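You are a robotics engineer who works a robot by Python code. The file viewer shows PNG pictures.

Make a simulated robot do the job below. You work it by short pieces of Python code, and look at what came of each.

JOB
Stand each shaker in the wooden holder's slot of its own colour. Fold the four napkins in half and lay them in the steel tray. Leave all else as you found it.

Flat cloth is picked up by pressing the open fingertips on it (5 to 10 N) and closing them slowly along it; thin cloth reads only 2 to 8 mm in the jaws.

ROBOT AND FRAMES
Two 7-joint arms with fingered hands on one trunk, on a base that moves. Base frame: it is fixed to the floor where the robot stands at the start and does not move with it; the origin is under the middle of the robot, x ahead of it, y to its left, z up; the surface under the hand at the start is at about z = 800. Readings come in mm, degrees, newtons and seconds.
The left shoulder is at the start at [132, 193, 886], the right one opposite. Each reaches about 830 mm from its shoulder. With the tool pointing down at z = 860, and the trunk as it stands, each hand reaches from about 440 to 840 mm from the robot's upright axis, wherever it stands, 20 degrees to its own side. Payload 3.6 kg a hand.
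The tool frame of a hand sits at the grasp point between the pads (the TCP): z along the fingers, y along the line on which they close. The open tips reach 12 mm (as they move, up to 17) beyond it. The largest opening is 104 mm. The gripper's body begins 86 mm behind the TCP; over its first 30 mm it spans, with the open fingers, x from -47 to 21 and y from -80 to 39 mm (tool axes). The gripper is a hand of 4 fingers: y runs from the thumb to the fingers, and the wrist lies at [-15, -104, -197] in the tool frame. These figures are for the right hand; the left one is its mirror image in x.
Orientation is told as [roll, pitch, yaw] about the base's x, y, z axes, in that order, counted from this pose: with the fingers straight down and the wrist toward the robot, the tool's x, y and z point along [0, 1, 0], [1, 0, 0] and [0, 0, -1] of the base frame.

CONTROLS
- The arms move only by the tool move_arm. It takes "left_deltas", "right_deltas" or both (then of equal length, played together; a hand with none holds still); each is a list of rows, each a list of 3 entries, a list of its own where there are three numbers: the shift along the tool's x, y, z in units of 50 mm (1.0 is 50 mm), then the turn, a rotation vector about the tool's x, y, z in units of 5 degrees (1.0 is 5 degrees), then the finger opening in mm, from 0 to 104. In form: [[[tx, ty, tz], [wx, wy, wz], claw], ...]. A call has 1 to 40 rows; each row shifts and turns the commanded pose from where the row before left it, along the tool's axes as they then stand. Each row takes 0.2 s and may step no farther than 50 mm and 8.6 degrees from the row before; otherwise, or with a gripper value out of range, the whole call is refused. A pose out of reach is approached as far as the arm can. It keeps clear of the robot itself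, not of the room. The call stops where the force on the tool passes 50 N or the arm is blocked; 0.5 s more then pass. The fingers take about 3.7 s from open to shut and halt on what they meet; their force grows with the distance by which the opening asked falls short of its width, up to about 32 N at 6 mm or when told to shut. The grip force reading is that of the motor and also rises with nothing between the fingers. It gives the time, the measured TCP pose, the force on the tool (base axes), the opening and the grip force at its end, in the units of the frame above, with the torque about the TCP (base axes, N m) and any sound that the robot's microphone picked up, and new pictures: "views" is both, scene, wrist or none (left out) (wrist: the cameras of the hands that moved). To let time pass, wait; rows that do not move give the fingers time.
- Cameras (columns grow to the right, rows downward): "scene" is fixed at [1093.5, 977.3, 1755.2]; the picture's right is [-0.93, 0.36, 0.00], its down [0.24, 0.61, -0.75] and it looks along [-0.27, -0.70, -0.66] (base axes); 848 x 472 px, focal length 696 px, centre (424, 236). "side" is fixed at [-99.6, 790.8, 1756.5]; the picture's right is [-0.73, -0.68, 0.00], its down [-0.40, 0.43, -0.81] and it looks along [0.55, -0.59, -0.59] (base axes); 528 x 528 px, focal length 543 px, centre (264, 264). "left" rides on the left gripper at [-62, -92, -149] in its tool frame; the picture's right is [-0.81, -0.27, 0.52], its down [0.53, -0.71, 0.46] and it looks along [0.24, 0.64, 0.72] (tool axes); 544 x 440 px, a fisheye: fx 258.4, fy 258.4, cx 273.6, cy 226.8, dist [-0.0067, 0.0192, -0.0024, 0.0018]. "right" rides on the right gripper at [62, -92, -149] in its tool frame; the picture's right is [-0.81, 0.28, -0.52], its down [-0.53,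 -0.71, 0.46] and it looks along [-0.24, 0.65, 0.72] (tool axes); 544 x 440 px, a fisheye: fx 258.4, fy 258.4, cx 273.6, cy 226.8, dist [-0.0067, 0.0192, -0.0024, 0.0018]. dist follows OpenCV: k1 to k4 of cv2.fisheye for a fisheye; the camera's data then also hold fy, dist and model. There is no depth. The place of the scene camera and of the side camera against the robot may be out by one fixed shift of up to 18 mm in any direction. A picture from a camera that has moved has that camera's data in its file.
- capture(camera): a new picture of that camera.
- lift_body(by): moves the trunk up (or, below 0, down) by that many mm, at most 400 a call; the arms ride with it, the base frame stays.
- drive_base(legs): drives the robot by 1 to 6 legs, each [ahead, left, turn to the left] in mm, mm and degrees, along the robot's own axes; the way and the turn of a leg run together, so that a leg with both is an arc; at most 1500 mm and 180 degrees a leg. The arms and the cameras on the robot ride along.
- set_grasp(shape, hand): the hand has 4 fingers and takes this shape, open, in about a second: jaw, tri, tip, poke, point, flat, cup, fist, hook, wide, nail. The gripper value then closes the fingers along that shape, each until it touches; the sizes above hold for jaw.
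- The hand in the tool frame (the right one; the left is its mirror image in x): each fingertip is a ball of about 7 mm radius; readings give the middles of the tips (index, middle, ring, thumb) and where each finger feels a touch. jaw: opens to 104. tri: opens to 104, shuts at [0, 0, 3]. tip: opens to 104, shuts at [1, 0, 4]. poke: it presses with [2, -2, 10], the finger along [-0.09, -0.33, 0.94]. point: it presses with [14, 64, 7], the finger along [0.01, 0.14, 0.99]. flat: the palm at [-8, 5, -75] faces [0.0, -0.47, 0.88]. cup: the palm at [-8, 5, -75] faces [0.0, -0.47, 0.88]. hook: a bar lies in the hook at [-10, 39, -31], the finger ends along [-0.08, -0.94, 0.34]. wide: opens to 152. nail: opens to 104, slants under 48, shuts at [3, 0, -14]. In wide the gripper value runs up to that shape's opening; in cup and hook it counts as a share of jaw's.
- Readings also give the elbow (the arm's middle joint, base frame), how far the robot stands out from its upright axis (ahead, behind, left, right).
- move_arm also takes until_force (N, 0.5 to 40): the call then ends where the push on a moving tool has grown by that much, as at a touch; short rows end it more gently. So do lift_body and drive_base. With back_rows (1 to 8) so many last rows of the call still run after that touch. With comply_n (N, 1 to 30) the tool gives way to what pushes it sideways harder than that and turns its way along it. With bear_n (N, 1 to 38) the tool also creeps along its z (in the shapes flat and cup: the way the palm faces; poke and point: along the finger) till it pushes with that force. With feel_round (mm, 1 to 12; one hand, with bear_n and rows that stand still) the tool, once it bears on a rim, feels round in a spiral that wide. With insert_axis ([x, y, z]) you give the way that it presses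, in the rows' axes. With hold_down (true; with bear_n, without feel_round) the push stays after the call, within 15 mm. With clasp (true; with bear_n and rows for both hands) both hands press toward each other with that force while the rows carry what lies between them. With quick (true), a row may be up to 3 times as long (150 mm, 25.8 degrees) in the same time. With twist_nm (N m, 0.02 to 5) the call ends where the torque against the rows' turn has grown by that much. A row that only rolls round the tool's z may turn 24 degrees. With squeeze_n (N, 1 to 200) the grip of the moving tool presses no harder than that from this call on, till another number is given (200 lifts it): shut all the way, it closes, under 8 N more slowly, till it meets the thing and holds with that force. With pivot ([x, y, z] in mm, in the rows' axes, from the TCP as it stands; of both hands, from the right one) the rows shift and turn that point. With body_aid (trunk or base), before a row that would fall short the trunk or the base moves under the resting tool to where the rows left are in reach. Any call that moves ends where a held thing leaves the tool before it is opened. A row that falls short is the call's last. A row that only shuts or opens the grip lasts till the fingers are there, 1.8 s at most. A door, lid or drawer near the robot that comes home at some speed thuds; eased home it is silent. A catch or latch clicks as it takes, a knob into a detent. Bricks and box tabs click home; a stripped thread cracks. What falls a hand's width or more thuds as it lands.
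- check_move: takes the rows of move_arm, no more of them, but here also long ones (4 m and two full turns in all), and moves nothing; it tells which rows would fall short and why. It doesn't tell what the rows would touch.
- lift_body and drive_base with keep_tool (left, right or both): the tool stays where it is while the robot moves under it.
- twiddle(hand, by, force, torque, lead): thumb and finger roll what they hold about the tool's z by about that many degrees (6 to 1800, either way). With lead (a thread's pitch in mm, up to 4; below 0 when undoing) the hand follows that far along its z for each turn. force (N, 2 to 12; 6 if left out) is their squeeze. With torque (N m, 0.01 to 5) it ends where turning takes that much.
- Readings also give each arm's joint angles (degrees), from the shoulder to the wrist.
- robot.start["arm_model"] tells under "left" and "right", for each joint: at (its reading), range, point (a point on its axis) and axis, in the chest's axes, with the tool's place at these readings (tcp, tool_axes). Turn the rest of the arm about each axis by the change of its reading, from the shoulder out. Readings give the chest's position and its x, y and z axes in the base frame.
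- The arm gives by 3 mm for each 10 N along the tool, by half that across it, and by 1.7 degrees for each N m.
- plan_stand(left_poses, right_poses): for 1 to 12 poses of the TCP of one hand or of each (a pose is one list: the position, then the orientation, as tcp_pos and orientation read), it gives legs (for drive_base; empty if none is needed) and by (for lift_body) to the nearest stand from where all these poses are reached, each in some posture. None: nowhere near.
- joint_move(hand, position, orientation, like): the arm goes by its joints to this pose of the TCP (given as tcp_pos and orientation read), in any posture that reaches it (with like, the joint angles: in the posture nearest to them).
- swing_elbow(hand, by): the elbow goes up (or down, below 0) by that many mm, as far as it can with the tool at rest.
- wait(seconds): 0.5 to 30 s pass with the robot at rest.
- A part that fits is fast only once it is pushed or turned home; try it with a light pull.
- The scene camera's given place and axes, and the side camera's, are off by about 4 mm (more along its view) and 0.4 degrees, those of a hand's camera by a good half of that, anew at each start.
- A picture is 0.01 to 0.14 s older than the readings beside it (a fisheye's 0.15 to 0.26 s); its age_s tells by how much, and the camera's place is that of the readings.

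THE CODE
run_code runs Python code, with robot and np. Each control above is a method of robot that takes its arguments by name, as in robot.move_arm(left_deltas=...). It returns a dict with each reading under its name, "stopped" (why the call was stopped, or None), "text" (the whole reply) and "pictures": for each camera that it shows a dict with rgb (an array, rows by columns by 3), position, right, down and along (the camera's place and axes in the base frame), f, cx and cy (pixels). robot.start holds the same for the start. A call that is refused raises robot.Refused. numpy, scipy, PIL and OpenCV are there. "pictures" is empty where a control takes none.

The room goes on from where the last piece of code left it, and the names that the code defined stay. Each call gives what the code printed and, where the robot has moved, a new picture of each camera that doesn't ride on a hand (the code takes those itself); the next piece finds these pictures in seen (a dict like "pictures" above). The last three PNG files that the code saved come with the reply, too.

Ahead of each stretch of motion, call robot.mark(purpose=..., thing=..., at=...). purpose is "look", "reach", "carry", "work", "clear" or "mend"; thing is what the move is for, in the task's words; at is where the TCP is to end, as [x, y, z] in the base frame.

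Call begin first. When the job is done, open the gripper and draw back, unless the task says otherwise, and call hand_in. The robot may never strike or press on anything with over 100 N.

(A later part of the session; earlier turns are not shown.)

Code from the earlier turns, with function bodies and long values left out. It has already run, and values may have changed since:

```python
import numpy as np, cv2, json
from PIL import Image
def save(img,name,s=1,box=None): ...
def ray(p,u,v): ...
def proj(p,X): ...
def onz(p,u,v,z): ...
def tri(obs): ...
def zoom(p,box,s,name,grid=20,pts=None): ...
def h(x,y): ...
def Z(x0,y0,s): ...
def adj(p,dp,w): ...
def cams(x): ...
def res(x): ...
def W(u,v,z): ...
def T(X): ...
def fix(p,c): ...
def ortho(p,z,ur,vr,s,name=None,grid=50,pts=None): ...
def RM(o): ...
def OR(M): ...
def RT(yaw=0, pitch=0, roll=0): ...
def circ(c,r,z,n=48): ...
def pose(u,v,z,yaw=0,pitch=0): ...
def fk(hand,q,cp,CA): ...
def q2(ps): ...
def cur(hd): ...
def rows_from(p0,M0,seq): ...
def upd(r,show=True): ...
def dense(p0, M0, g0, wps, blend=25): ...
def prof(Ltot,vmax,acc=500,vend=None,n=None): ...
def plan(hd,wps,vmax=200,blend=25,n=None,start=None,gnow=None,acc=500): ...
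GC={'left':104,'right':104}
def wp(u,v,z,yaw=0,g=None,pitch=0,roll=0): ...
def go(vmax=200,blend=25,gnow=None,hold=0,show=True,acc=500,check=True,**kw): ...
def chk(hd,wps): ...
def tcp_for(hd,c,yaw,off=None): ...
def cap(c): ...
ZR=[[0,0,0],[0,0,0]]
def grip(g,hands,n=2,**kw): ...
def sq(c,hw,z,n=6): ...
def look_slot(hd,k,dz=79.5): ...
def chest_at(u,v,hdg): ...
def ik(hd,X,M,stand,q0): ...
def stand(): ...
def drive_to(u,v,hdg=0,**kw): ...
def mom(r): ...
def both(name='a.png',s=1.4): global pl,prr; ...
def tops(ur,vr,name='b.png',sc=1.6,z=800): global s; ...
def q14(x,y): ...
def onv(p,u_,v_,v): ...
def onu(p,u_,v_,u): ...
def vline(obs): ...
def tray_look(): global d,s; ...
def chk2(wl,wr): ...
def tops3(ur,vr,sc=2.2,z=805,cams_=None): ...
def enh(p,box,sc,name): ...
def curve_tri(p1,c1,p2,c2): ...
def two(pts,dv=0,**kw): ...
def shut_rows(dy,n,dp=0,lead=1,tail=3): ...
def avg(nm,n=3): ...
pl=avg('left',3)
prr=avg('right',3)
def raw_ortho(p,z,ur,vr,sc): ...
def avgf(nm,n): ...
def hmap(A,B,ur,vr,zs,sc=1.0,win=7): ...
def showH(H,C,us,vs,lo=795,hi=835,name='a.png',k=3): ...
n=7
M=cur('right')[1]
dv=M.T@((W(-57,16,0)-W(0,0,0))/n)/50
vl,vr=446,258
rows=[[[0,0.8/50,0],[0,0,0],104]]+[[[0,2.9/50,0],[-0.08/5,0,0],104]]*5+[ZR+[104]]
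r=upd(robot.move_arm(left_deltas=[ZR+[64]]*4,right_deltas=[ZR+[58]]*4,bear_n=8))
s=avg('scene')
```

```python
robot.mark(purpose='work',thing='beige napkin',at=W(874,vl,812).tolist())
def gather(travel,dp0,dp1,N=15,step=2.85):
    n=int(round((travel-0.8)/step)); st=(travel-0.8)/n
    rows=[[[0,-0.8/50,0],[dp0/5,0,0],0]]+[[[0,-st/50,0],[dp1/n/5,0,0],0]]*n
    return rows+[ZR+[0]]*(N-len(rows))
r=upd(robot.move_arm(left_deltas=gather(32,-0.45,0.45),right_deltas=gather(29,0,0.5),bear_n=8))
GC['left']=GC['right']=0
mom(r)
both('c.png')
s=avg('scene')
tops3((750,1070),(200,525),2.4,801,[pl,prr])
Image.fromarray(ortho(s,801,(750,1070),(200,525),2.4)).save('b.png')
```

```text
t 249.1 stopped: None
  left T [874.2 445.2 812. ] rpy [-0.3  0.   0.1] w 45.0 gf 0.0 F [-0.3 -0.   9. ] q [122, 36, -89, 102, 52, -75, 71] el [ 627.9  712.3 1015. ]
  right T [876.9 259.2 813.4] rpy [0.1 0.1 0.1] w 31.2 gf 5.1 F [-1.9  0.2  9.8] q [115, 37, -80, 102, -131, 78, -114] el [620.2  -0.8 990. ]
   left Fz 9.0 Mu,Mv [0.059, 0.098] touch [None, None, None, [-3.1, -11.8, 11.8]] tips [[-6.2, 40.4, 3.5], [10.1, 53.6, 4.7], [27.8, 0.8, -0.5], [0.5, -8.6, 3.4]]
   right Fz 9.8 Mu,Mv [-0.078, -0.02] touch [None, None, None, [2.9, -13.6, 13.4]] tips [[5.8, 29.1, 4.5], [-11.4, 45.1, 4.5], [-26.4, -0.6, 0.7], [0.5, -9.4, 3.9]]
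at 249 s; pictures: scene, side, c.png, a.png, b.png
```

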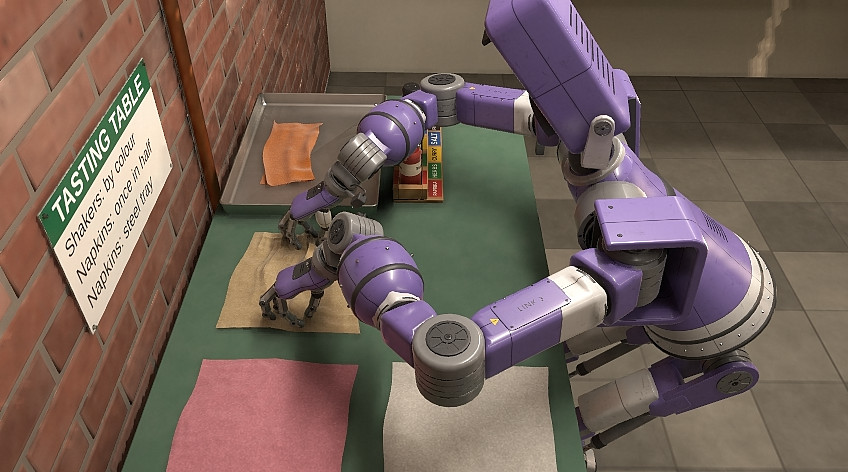

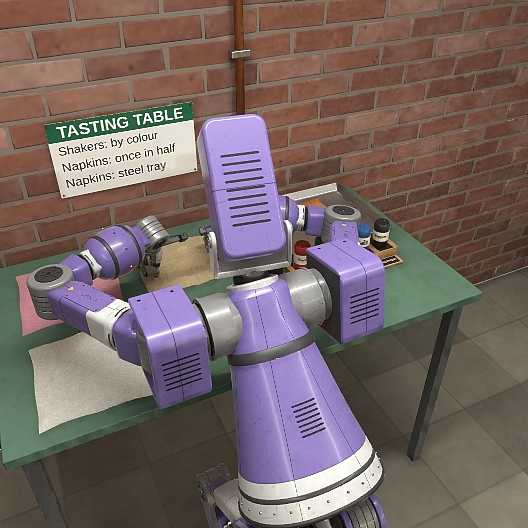

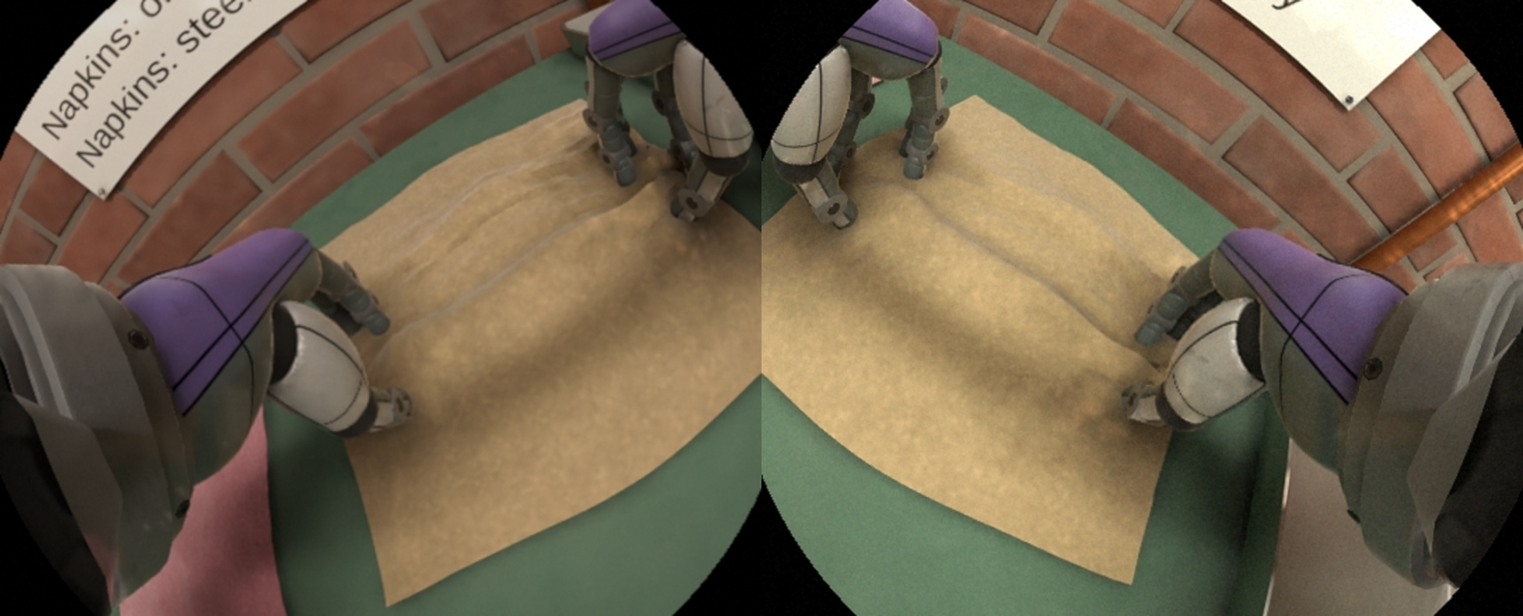

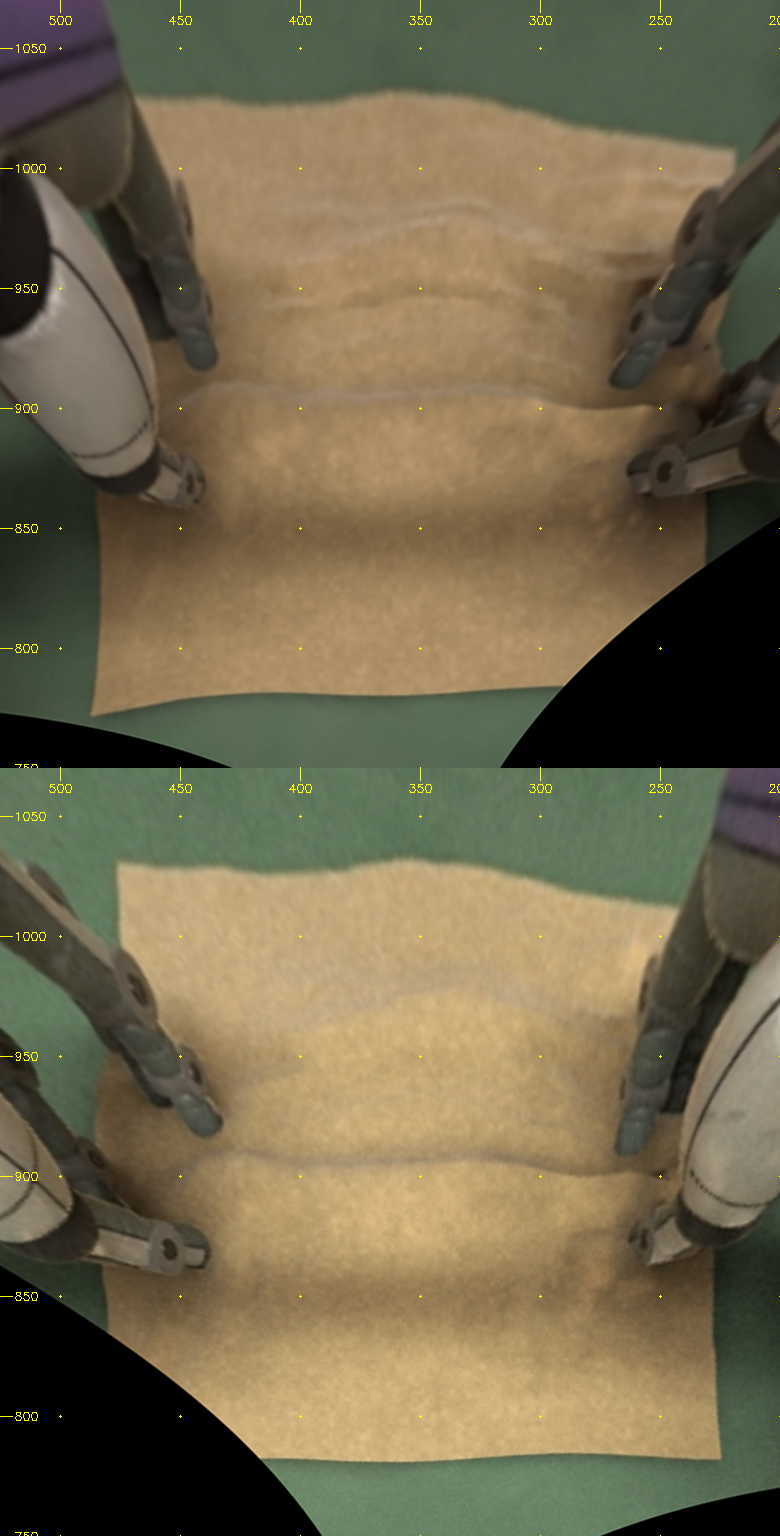

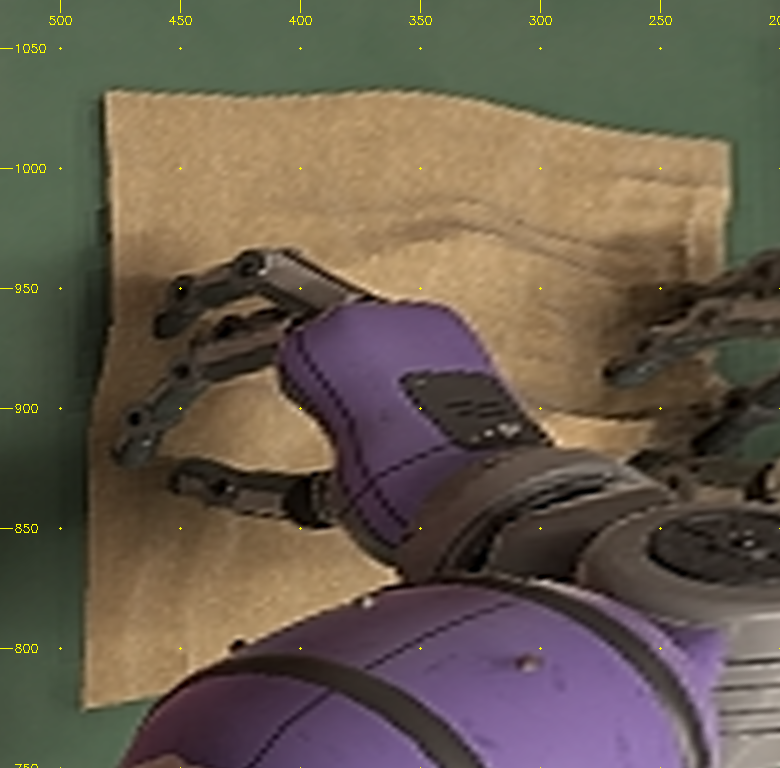

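```python
robot.mark(purpose='mend',thing='beige napkin',at=W(901,vl,836).tolist())
r=go(left=[wp(875,vl,841,0,0,0)],right=[wp(877,vr,843,0,0,0)],vmax=150,acc=900)
r=go(left=[wp(901,vl,836,0,64,0)],right=[wp(890,vr,838,0,64,0)],vmax=25,gnow=64,hold=1)
mom(r)
both('c.png')
s=avg('scene')
tops3((750,1070),(200,525),2.4,801,[pl,prr])
Image.fromarray(ortho(s,801,(750,1070),(200,525),2.4)).save('b.png')
```

```text
t 250.0 stopped: None
  left T [875.4 446.3 836. ] rpy [0.1 0.6 0.1] w 38.6 gf 0.0 F [ 0.4 -0.6  0. ] q [124, 36, -87, 102, 55, -78, 69] el [ 629.2  711.7 1027. ]
  right T [877.5 257.2 837.2] rpy [0.  0.7 0.1] w 15.0 gf 32.2 F [-0.1  0.4 -0.4] q [118, 37, -79, 102, -128, 81, -116] el [ 622.5   -1.  1002. ]
t 252.2 stopped: None
  left T [901.8 446.  835.9] rpy [0.1 0.1 0. ] w 64.6 gf 0.1 F [ 0.2 -0.6  0. ] q [123, 34, -87, 96, 55, -75, 66] el [ 635.8  700.3 1025. ]
  right T [890.1 257.7 838.1] rpy [0.  0.2 0. ] w 65.2 gf 0.1 F [-0.1  0.4  0.2] q [118, 36, -79, 99, -128, 80, -117] el [ 625.7    4.6 1002. ]
   left Fz 0.0 Mu,Mv [0.078, 0.02] touch None tips [[-5.6, 39.3, 3.7], [10.6, 38.3, 3.7], [27.3, 38.8, 0.1], [-0.6, -39.7, 2.2]]
   right Fz 0.2 Mu,Mv [-0.07, 0.016] touch None tips [[5.1, 39.7, 4.1], [-11.3, 38.6, 4.4], [-27.9, 39.3, 1.0], [-0.7, -39.8, 3.7]]
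at 252 s; pictures: scene, side, c.png, a.png, b.png
```

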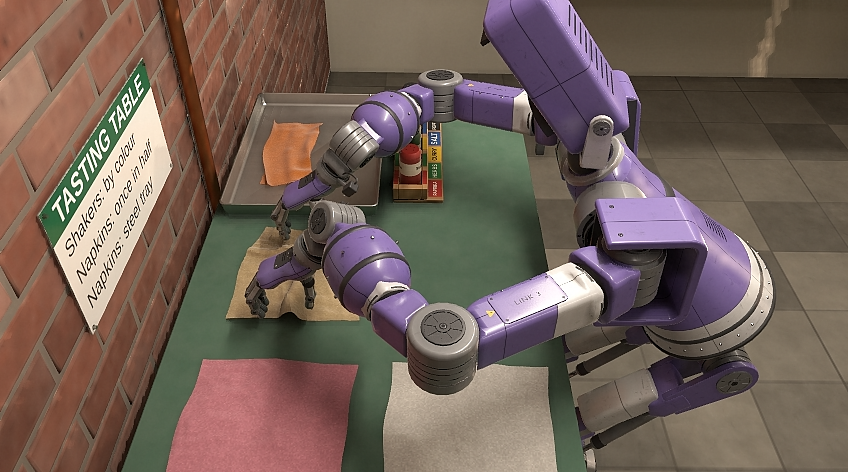

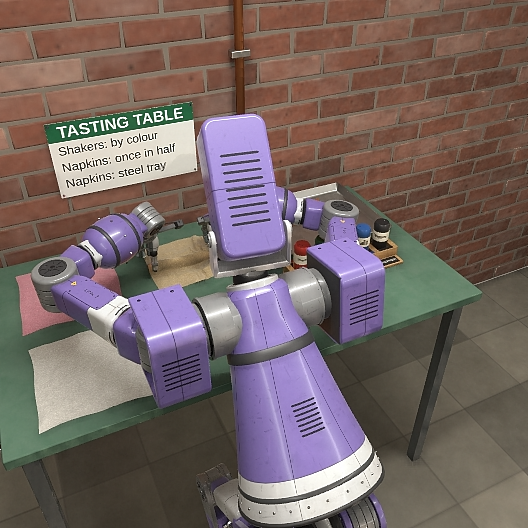

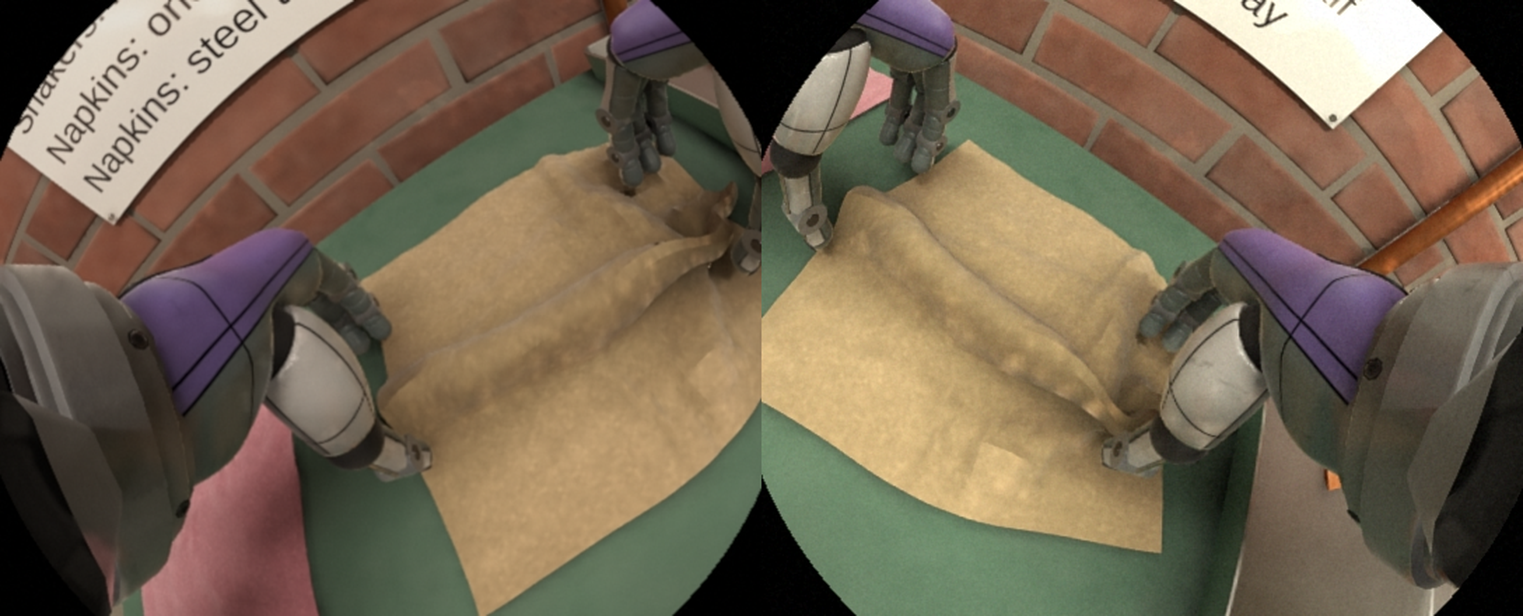

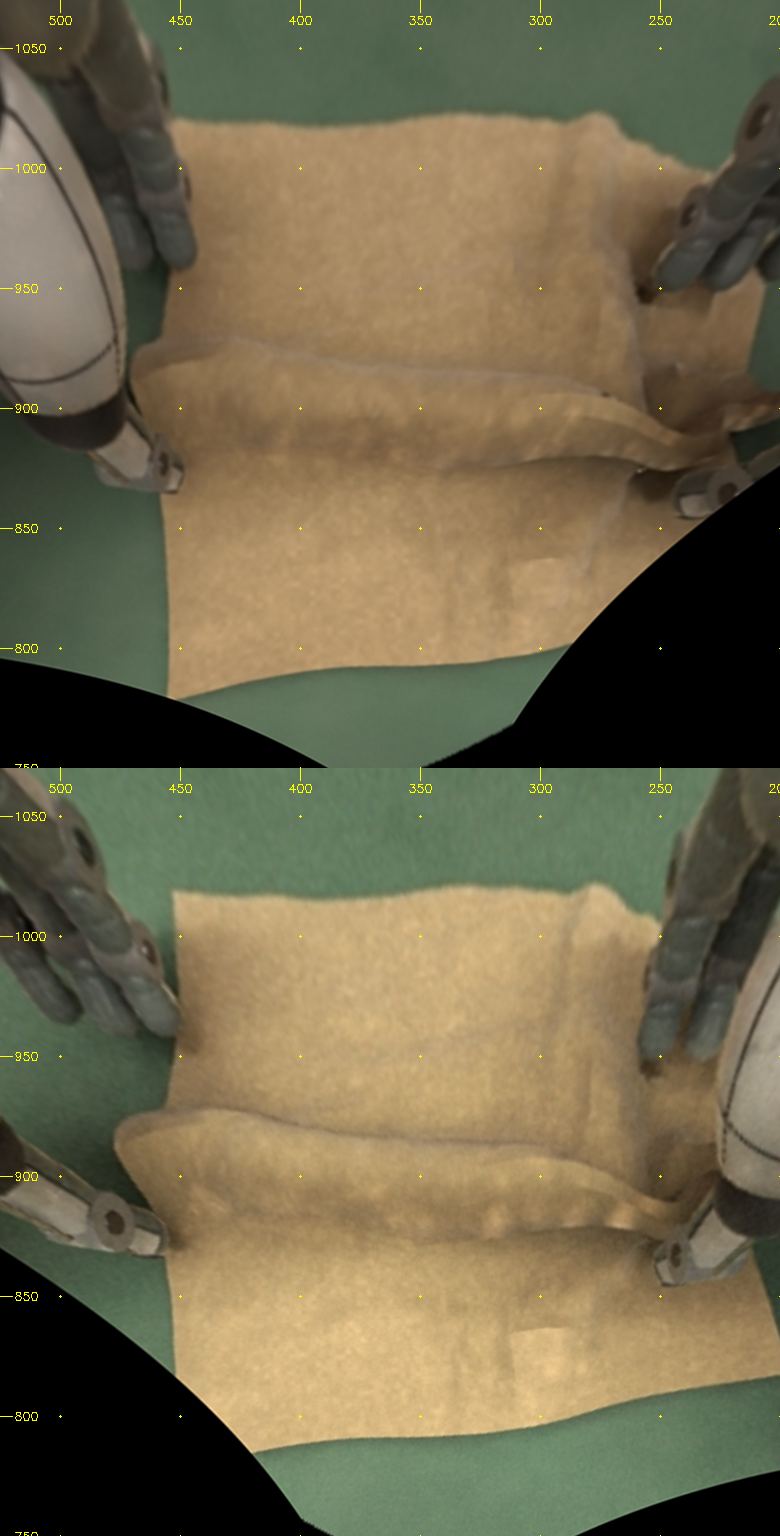

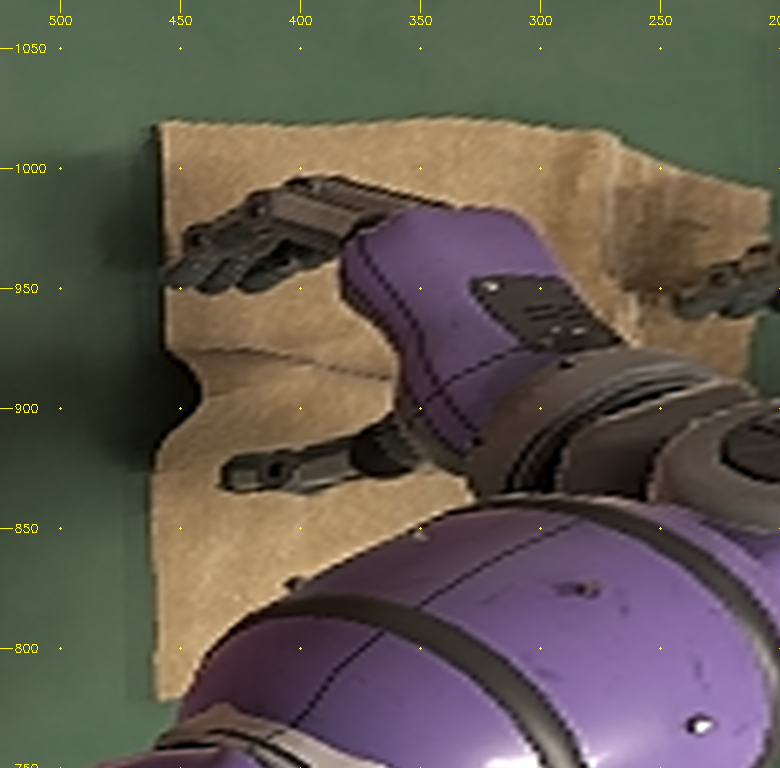

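```python
A=avgf('left',6);B=avgf('right',6)
zoom(A,(380,90,544,230),6,'a.png',20); zoom(B,(170,190,330,400),5,'b.png',20)
s=avg('scene',4); zoom(s,(220,210,370,330),7,'c.png',20)
H,C,us,vs=hmap(A,B,(760,1050),(190,480),np.arange(792,845,1.0),win=4)
for v in (420,360,300,280,265,250):
    j=np.argmin(abs(vs-v)); print(v,[(int(u),int(H[i,j]-794)) for i,u in enumerate(us) if i%5==0 and C[i,j]>0.4 and 850<u<940][::-1])
```

```text
420 [(855, -2), (860, -1), (865, 0), (870, -1), (875, 0), (880, 1), (885, 3), (890, 24), (895, 42), (900, 26), (905, 24), (910, 18), (915, 46), (920, -2), (925, 32)]
360 [(855, 2), (860, 2), (865, 2), (870, 4), (875, 11), (880, 11), (885, 9), (890, 28), (905, 49), (910, 47), (915, 47), (920, 48), (935, 1)]
300 [(855, 0), (860, -1), (865, -2), (870, -1), (875, -1), (880, -1), (885, 48), (890, 48), (895, 48), (900, 12), (905, 10), (910, 49), (915, 47), (920, 7), (925, 5), (930, 4), (935, 4)]
280 [(855, 48), (860, 48), (865, 46), (870, 8), (875, 5), (880, 39), (885, 28), (890, 19), (895, 14), (900, 0), (905, -2), (910, 20), (915, 15), (920, 15), (925, 17), (930, 17), (935, 16)]
265 [(855, 0), (860, 0), (865, 0), (870, -2), (875, -2), (880, 34), (885, -2), (890, -2), (900, 50), (905, 48), (915, 7), (920, 5)]
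250 [(870, -1), (875, -2), (880, -2), (885, 20), (890, 18), (895, 17), (900, 15), (905, 6), (910, 3), (915, 1), (920, 0), (925, 5), (930, 8), (935, 33)]
at 252 s; pictures: a.png, b.png, c.png
```

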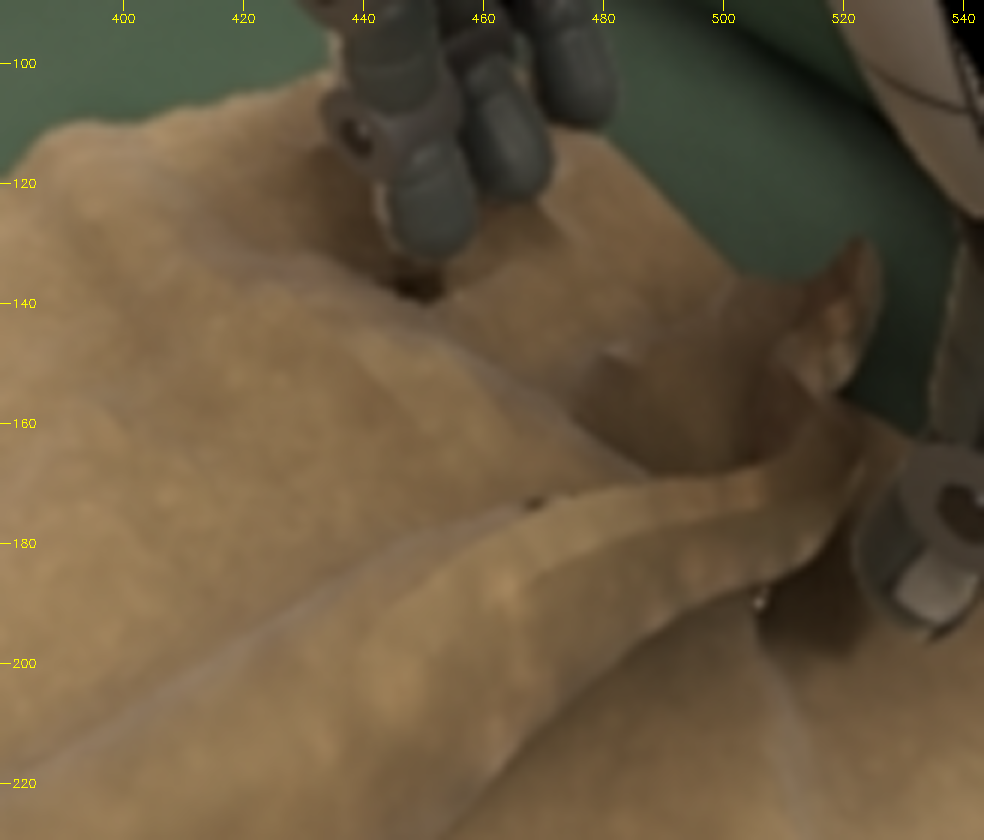

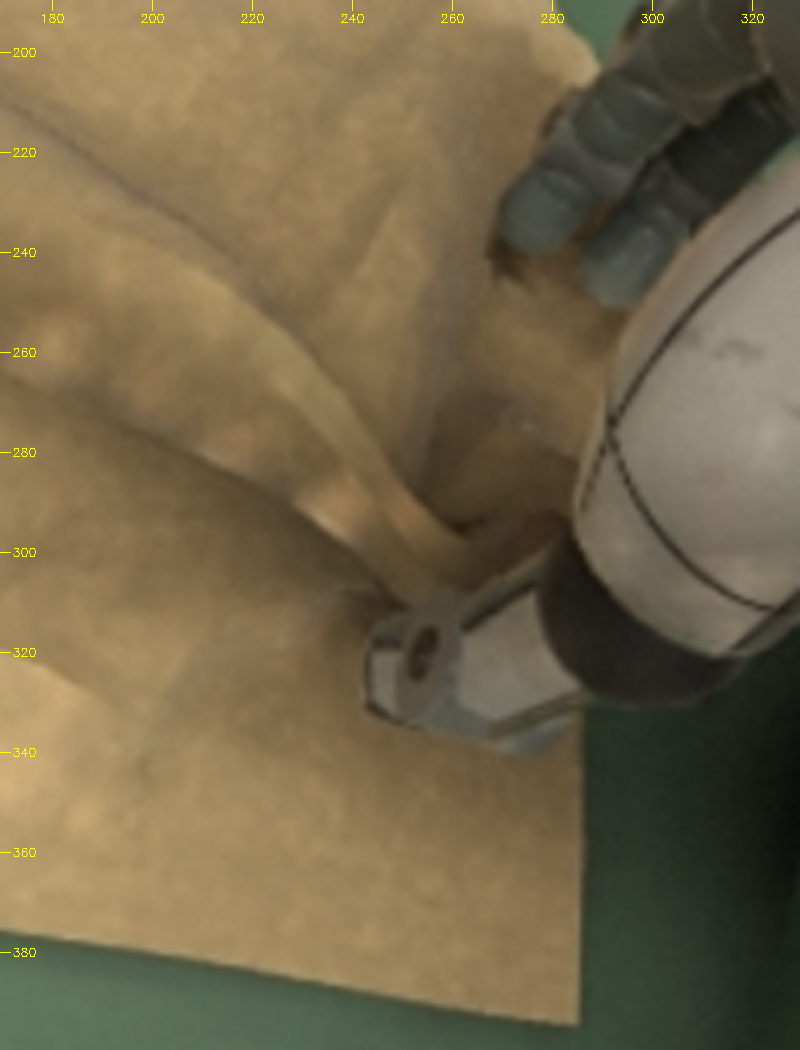

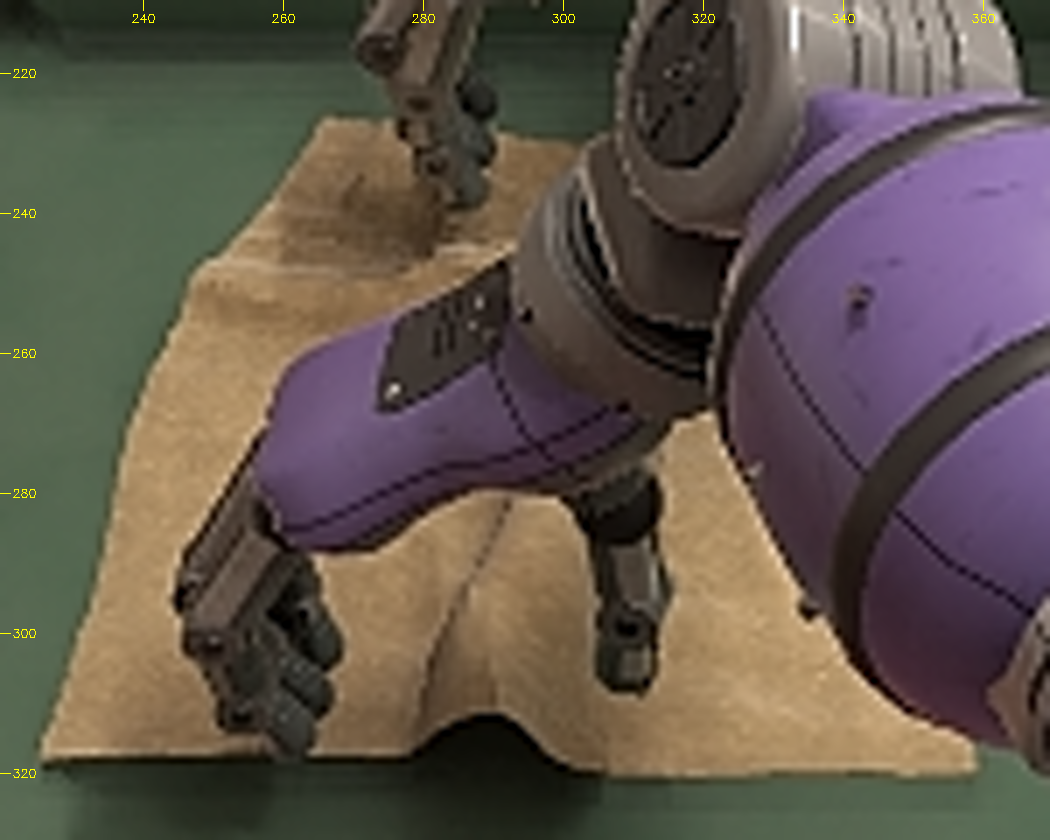

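```python
vl,vr=423,240
robot.mark(purpose='reach',thing='beige napkin',at=W(876,vl,814).tolist())
r=go(left=[wp(907,vl,834,0,64,0),wp(907.5,vl,814.5,0,64,0)],right=[wp(885,vr,840,0,64,0),wp(885,vr,815.5,0,64,0)],vmax=80,blend=8)
mom(r)
rl=gather(31,0,0,N=14); rr=[[[0,0.4/50,0],[0,0,0],0]]*12+[ZR+[0]]*2
r=upd(robot.move_arm(left_deltas=rl,right_deltas=rr))
GC['left']=GC['right']=0
mom(r)
both('c.png')
s=avg('scene')
tops3((750,1070),(170,495),2.4,801,[pl,prr])
Image.fromarray(ortho(s,801,(750,1070),(170,495),2.4)).save('b.png')
```

```text
t 253.4 stopped: None
  left T [907.2 422.5 814.5] rpy [0.2 0.1 0. ] w 64.6 gf 0.0 F [ 0.6 -0.5  0.4] q [122, 30, -89, 92, 53, -74, 68] el [ 646.   679.6 1017. ]
  right T [885.2 240.1 815.9] rpy [ 0.1 -0.2 -0.3] w 65.2 gf 0.2 F [-0.2  0.6 -0.3] q [115, 40, -80, 102, -130, 77, -117] el [614.4 -10.5 991. ]
   left Fz 0.4 Mu,Mv [0.087, 0.109] touch None tips [[-5.6, 39.3, 3.7], [10.6, 38.3, 3.7], [27.3, 38.8, 0.1], [-0.6, -39.7, 2.2]]
   right Fz -0.3 Mu,Mv [-0.086, -0.055] touch None tips [[5.1, 39.7, 4.1], [-11.3, 38.6, 4.4], [-27.9, 39.3, 1.0], [-0.7, -39.8, 3.7]]
t 259.0 stopped: None
  left T [876.4 423.1 815.1] rpy [0.1 0.  0.1] w 0.0 gf 29.5 F [ 1.8 -0.8  2.2] q [122, 33, -88, 101, 51, -77, 72] el [ 638.3  693.8 1015. ]
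  right T [889.2 240.1 816.2] rpy [ 0.1 -0.1 -0.2] w 0.0 gf 32.0 F [-1.4  0.1  1.8] q [115, 39, -79, 100, -130, 77, -117] el [615.9  -8.9 992. ]
   left Fz 2.2 Mu,Mv [0.072, 0.092] touch None tips [[-5.7, 3.5, 3.7], [11.0, -2.1, 2.9], [27.7, 0.2, -0.4], [-1.6, -9.4, 4.6]]
   right Fz 1.8 Mu,Mv [-0.029, 0.021] touch None tips [[5.6, 2.8, 3.8], [-11.1, 0.7, 4.6], [-27.7, -0.4, -0.3], [1.4, -9.3, 2.5]]
at 259 s; pictures: scene, side, c.png, a.png, b.png
```

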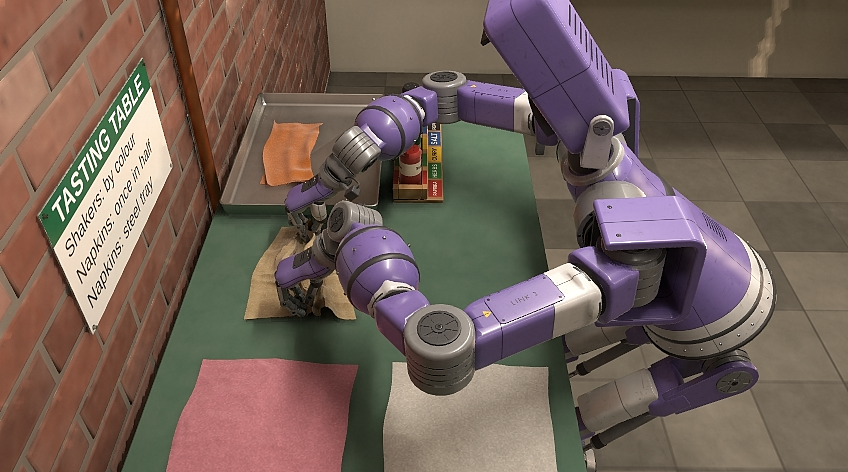

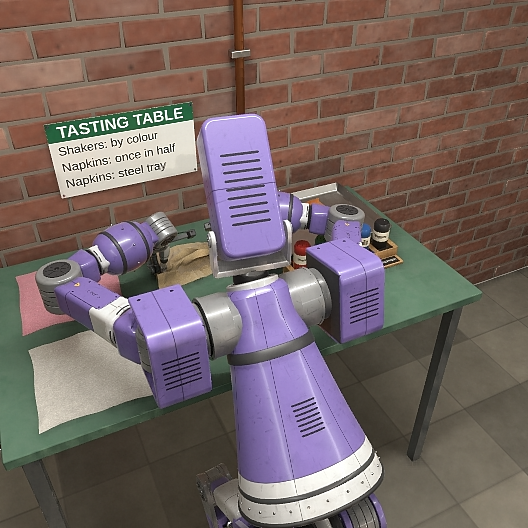

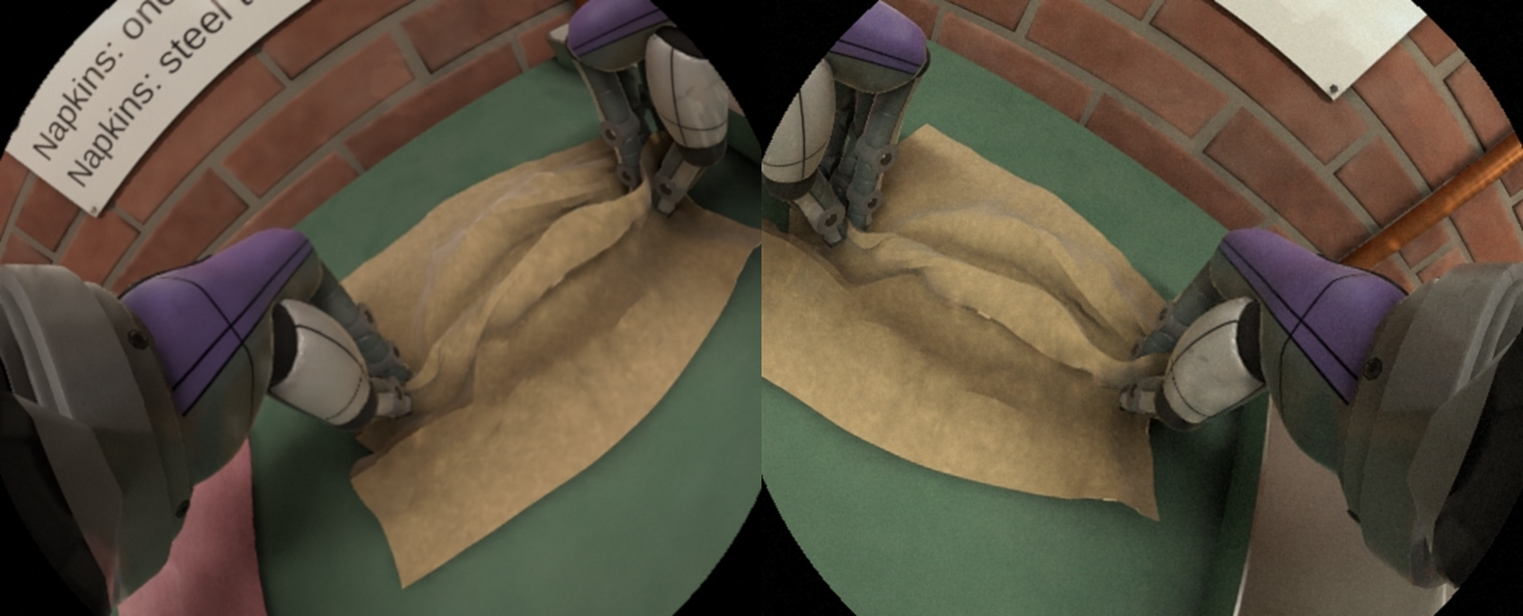

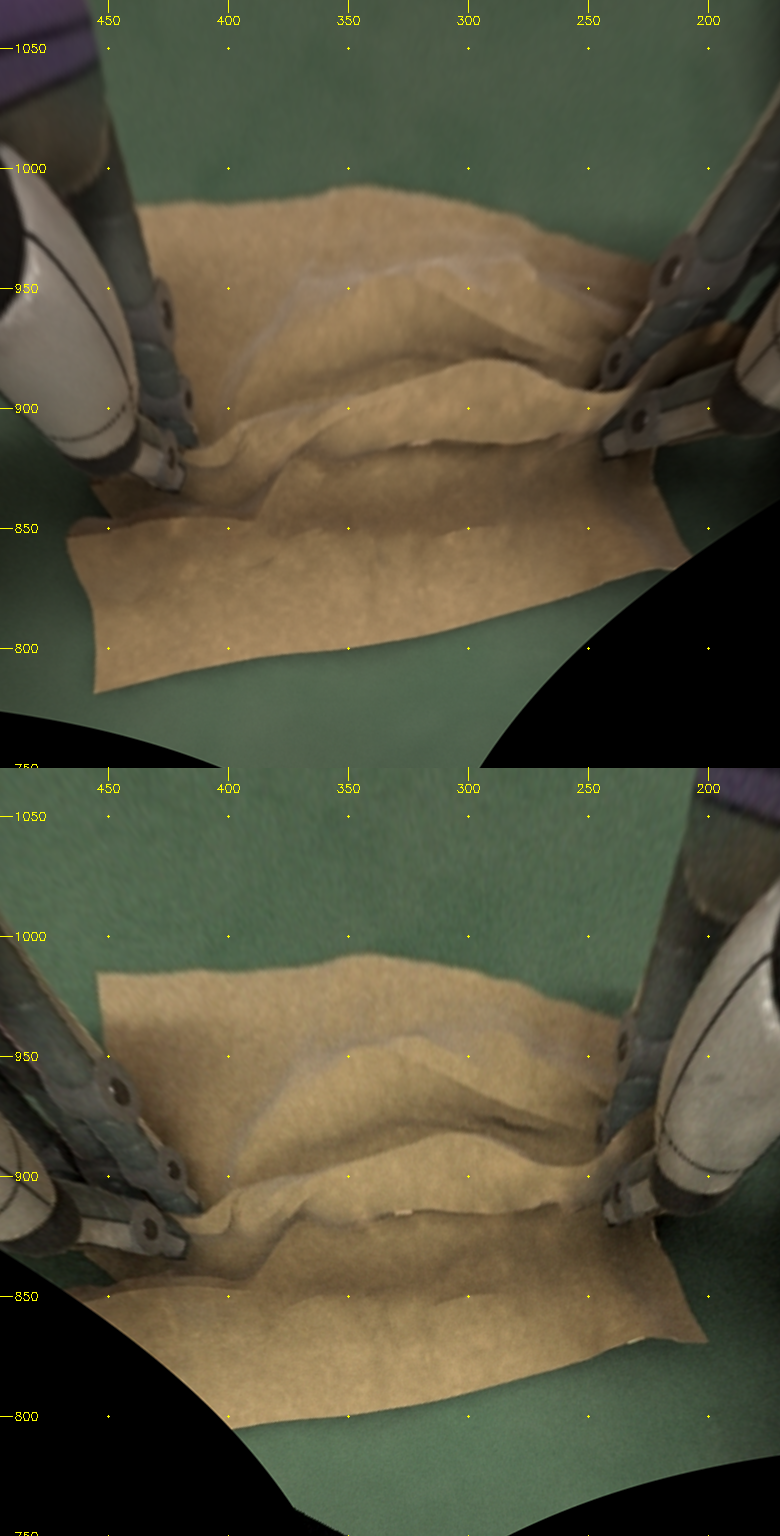

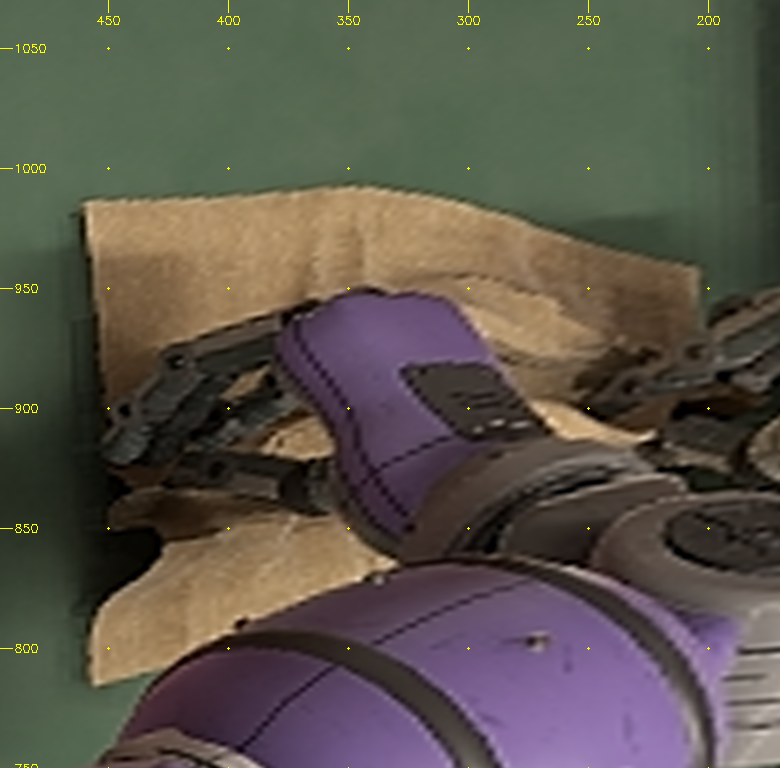

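```python
A=avgf('left',4);B=avgf('right',4)
zoom(A,(400,50,544,200),7,'a.png',20); zoom(B,(200,170,340,380),5,'b.png',20)
s=avg('scene',4); zoom(s,(235,200,370,330),8,'c.png',20)
for z in (816,830,845,860):
    print(z,np.round(proj(A,W(889,240,z))),np.round(proj(A,W(889,208,z))))
```

```text
816 [472. 131.] [496. 113.]
830 [472. 117.] [497.  99.]
845 [472. 100.] [498.  82.]
860 [471.  82.] [499.  64.]
at 259 s; pictures: a.png, b.png, c.png
```

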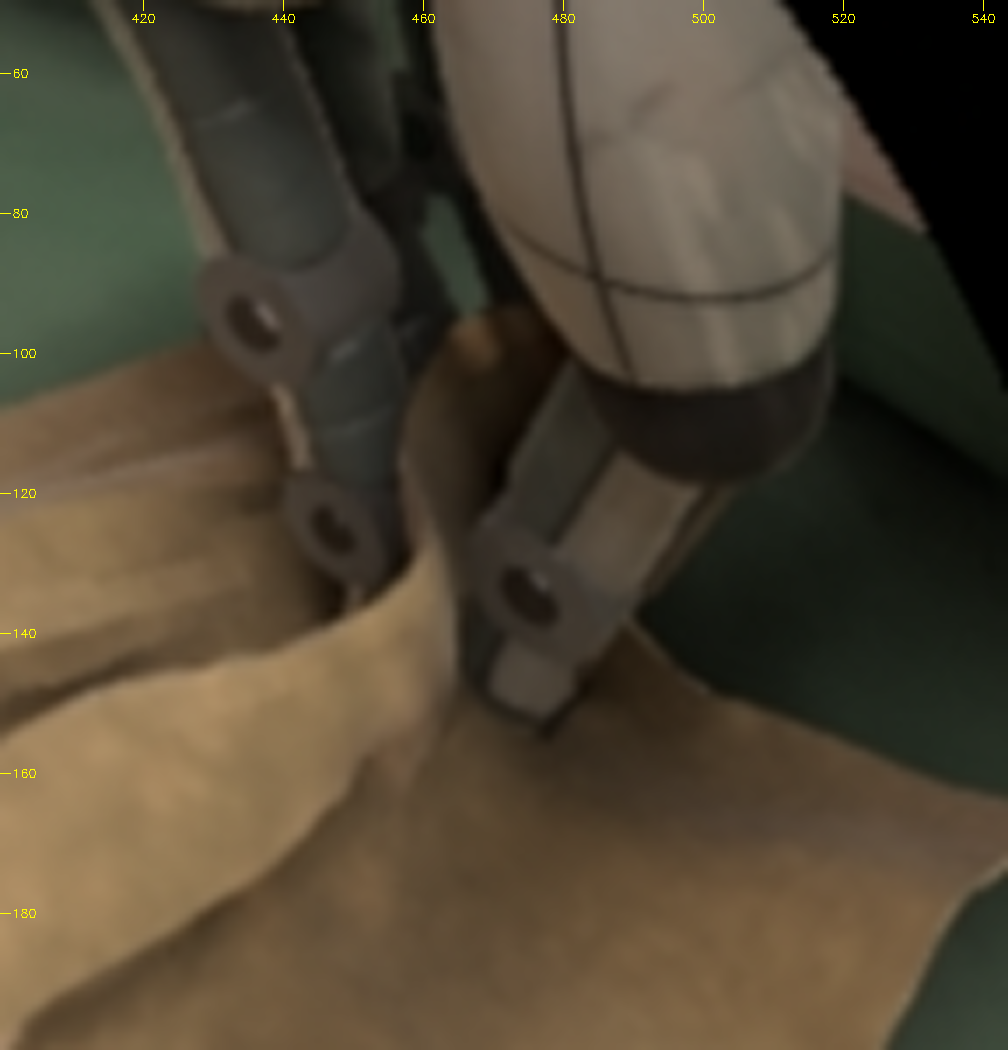

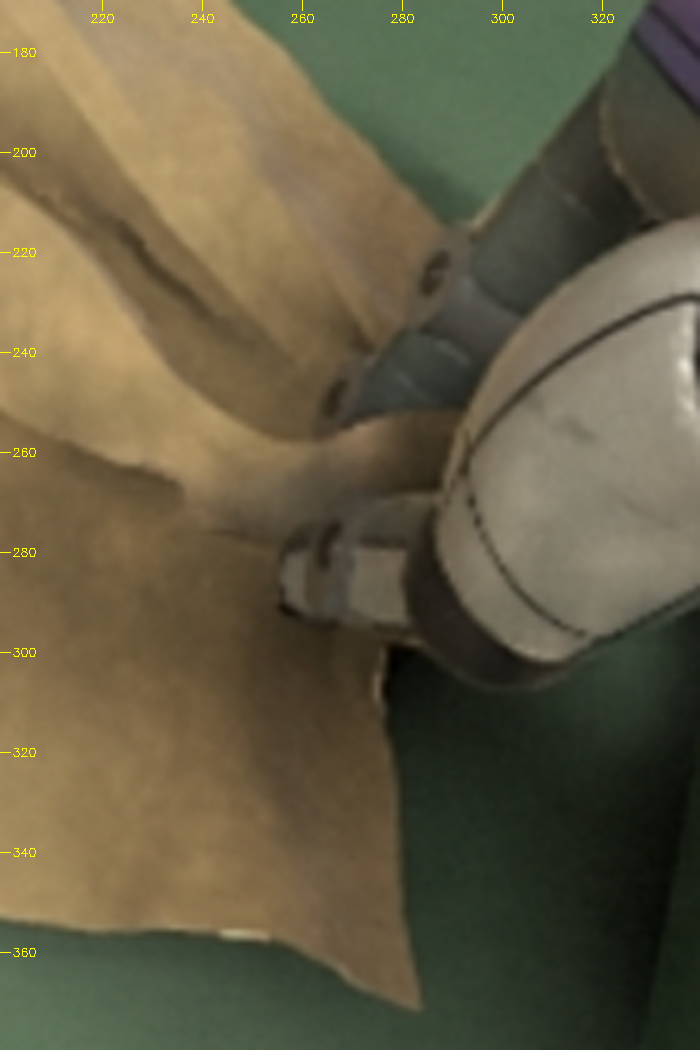

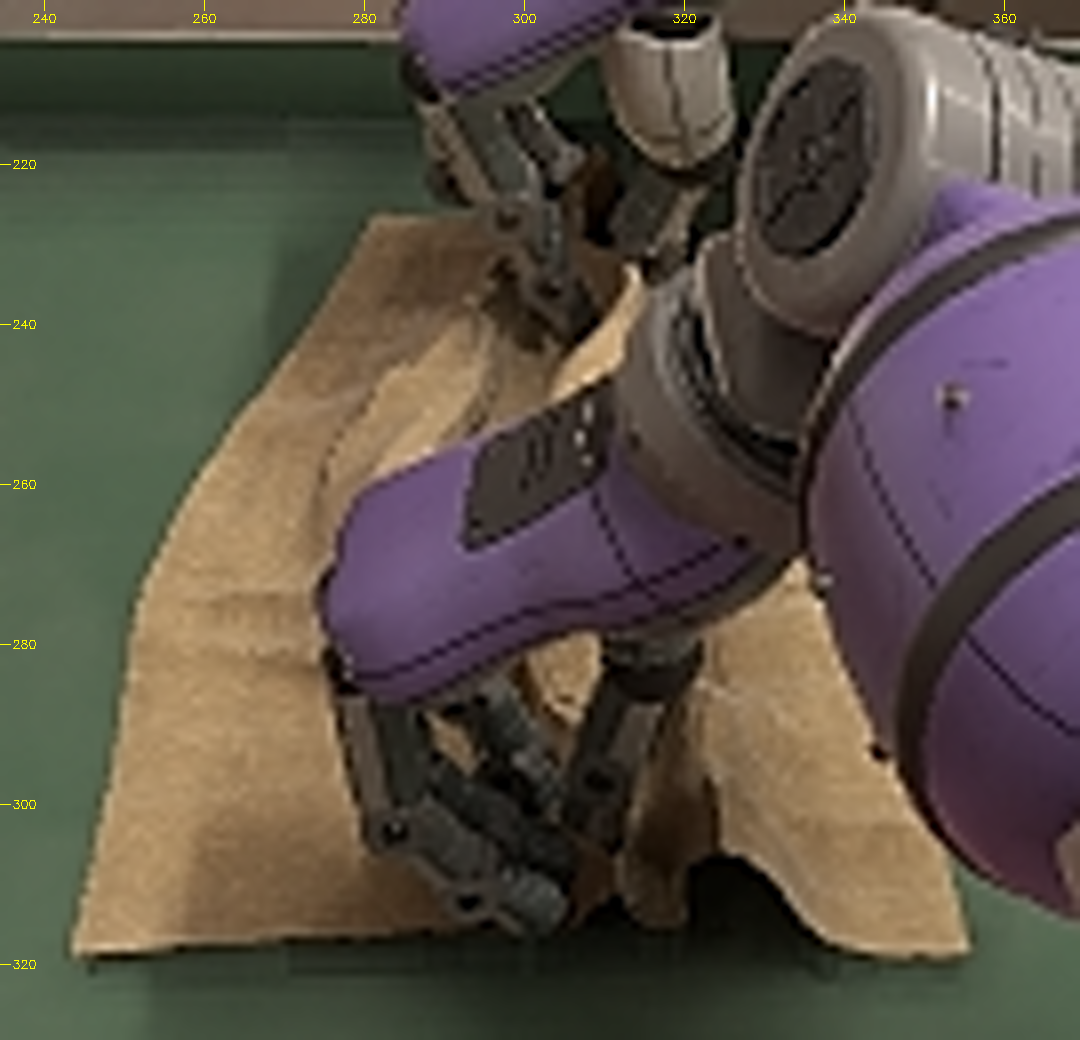

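```python
vl,vr=448,258
robot.mark(purpose='carry',thing='beige napkin',at=W(850,vl,975).tolist())
r=go(left=[wp(879,425,870,0,0,0),wp(865,438,940,0,0,2),wp(850,vl,975,0,0,3)],right=[wp(884,238,860,0,0,0),wp(865,248,920,0,0,2),wp(850,vr,955,0,0,3)],vmax=140,blend=20,hold=2)
mom(r)
both()
s=avg('scene');d=avg('side')
zoom(s,(250,150,380,320),6,'c.png',10)
```

```text
t 261.1 stopped: None
  left T [849.6 447.9 975. ] rpy [-0.2  3.  -0.2] w 0.0 gf 30.0 F [ 0.8 -0.6  0.2] q [137, 36, -79, 101, 72, -90, 63] el [ 624.9  709.  1095. ]
  right T [850.3 258.6 954.3] rpy [-0.3  2.9 -0.1] w 0.0 gf 32.6 F [-0.5  0.4 -0.2] q [129, 36, -72, 102, -114, 94, -119] el [ 627.    4. 1061.]
   left Fz 0.2 Mu,Mv [0.087, 0.109] touch None tips [[-5.7, 3.5, 3.7], [11.0, -2.1, 2.9], [27.7, 0.2, -0.4], [-1.6, -9.4, 4.6]]
   right Fz -0.2 Mu,Mv [-0.051, -0.063] touch None tips [[5.6, 2.8, 3.8], [-11.1, 0.7, 4.6], [-27.7, -0.4, -0.3], [1.4, -9.3, 2.5]]
at 262 s; pictures: scene, side, a.png, c.png
```

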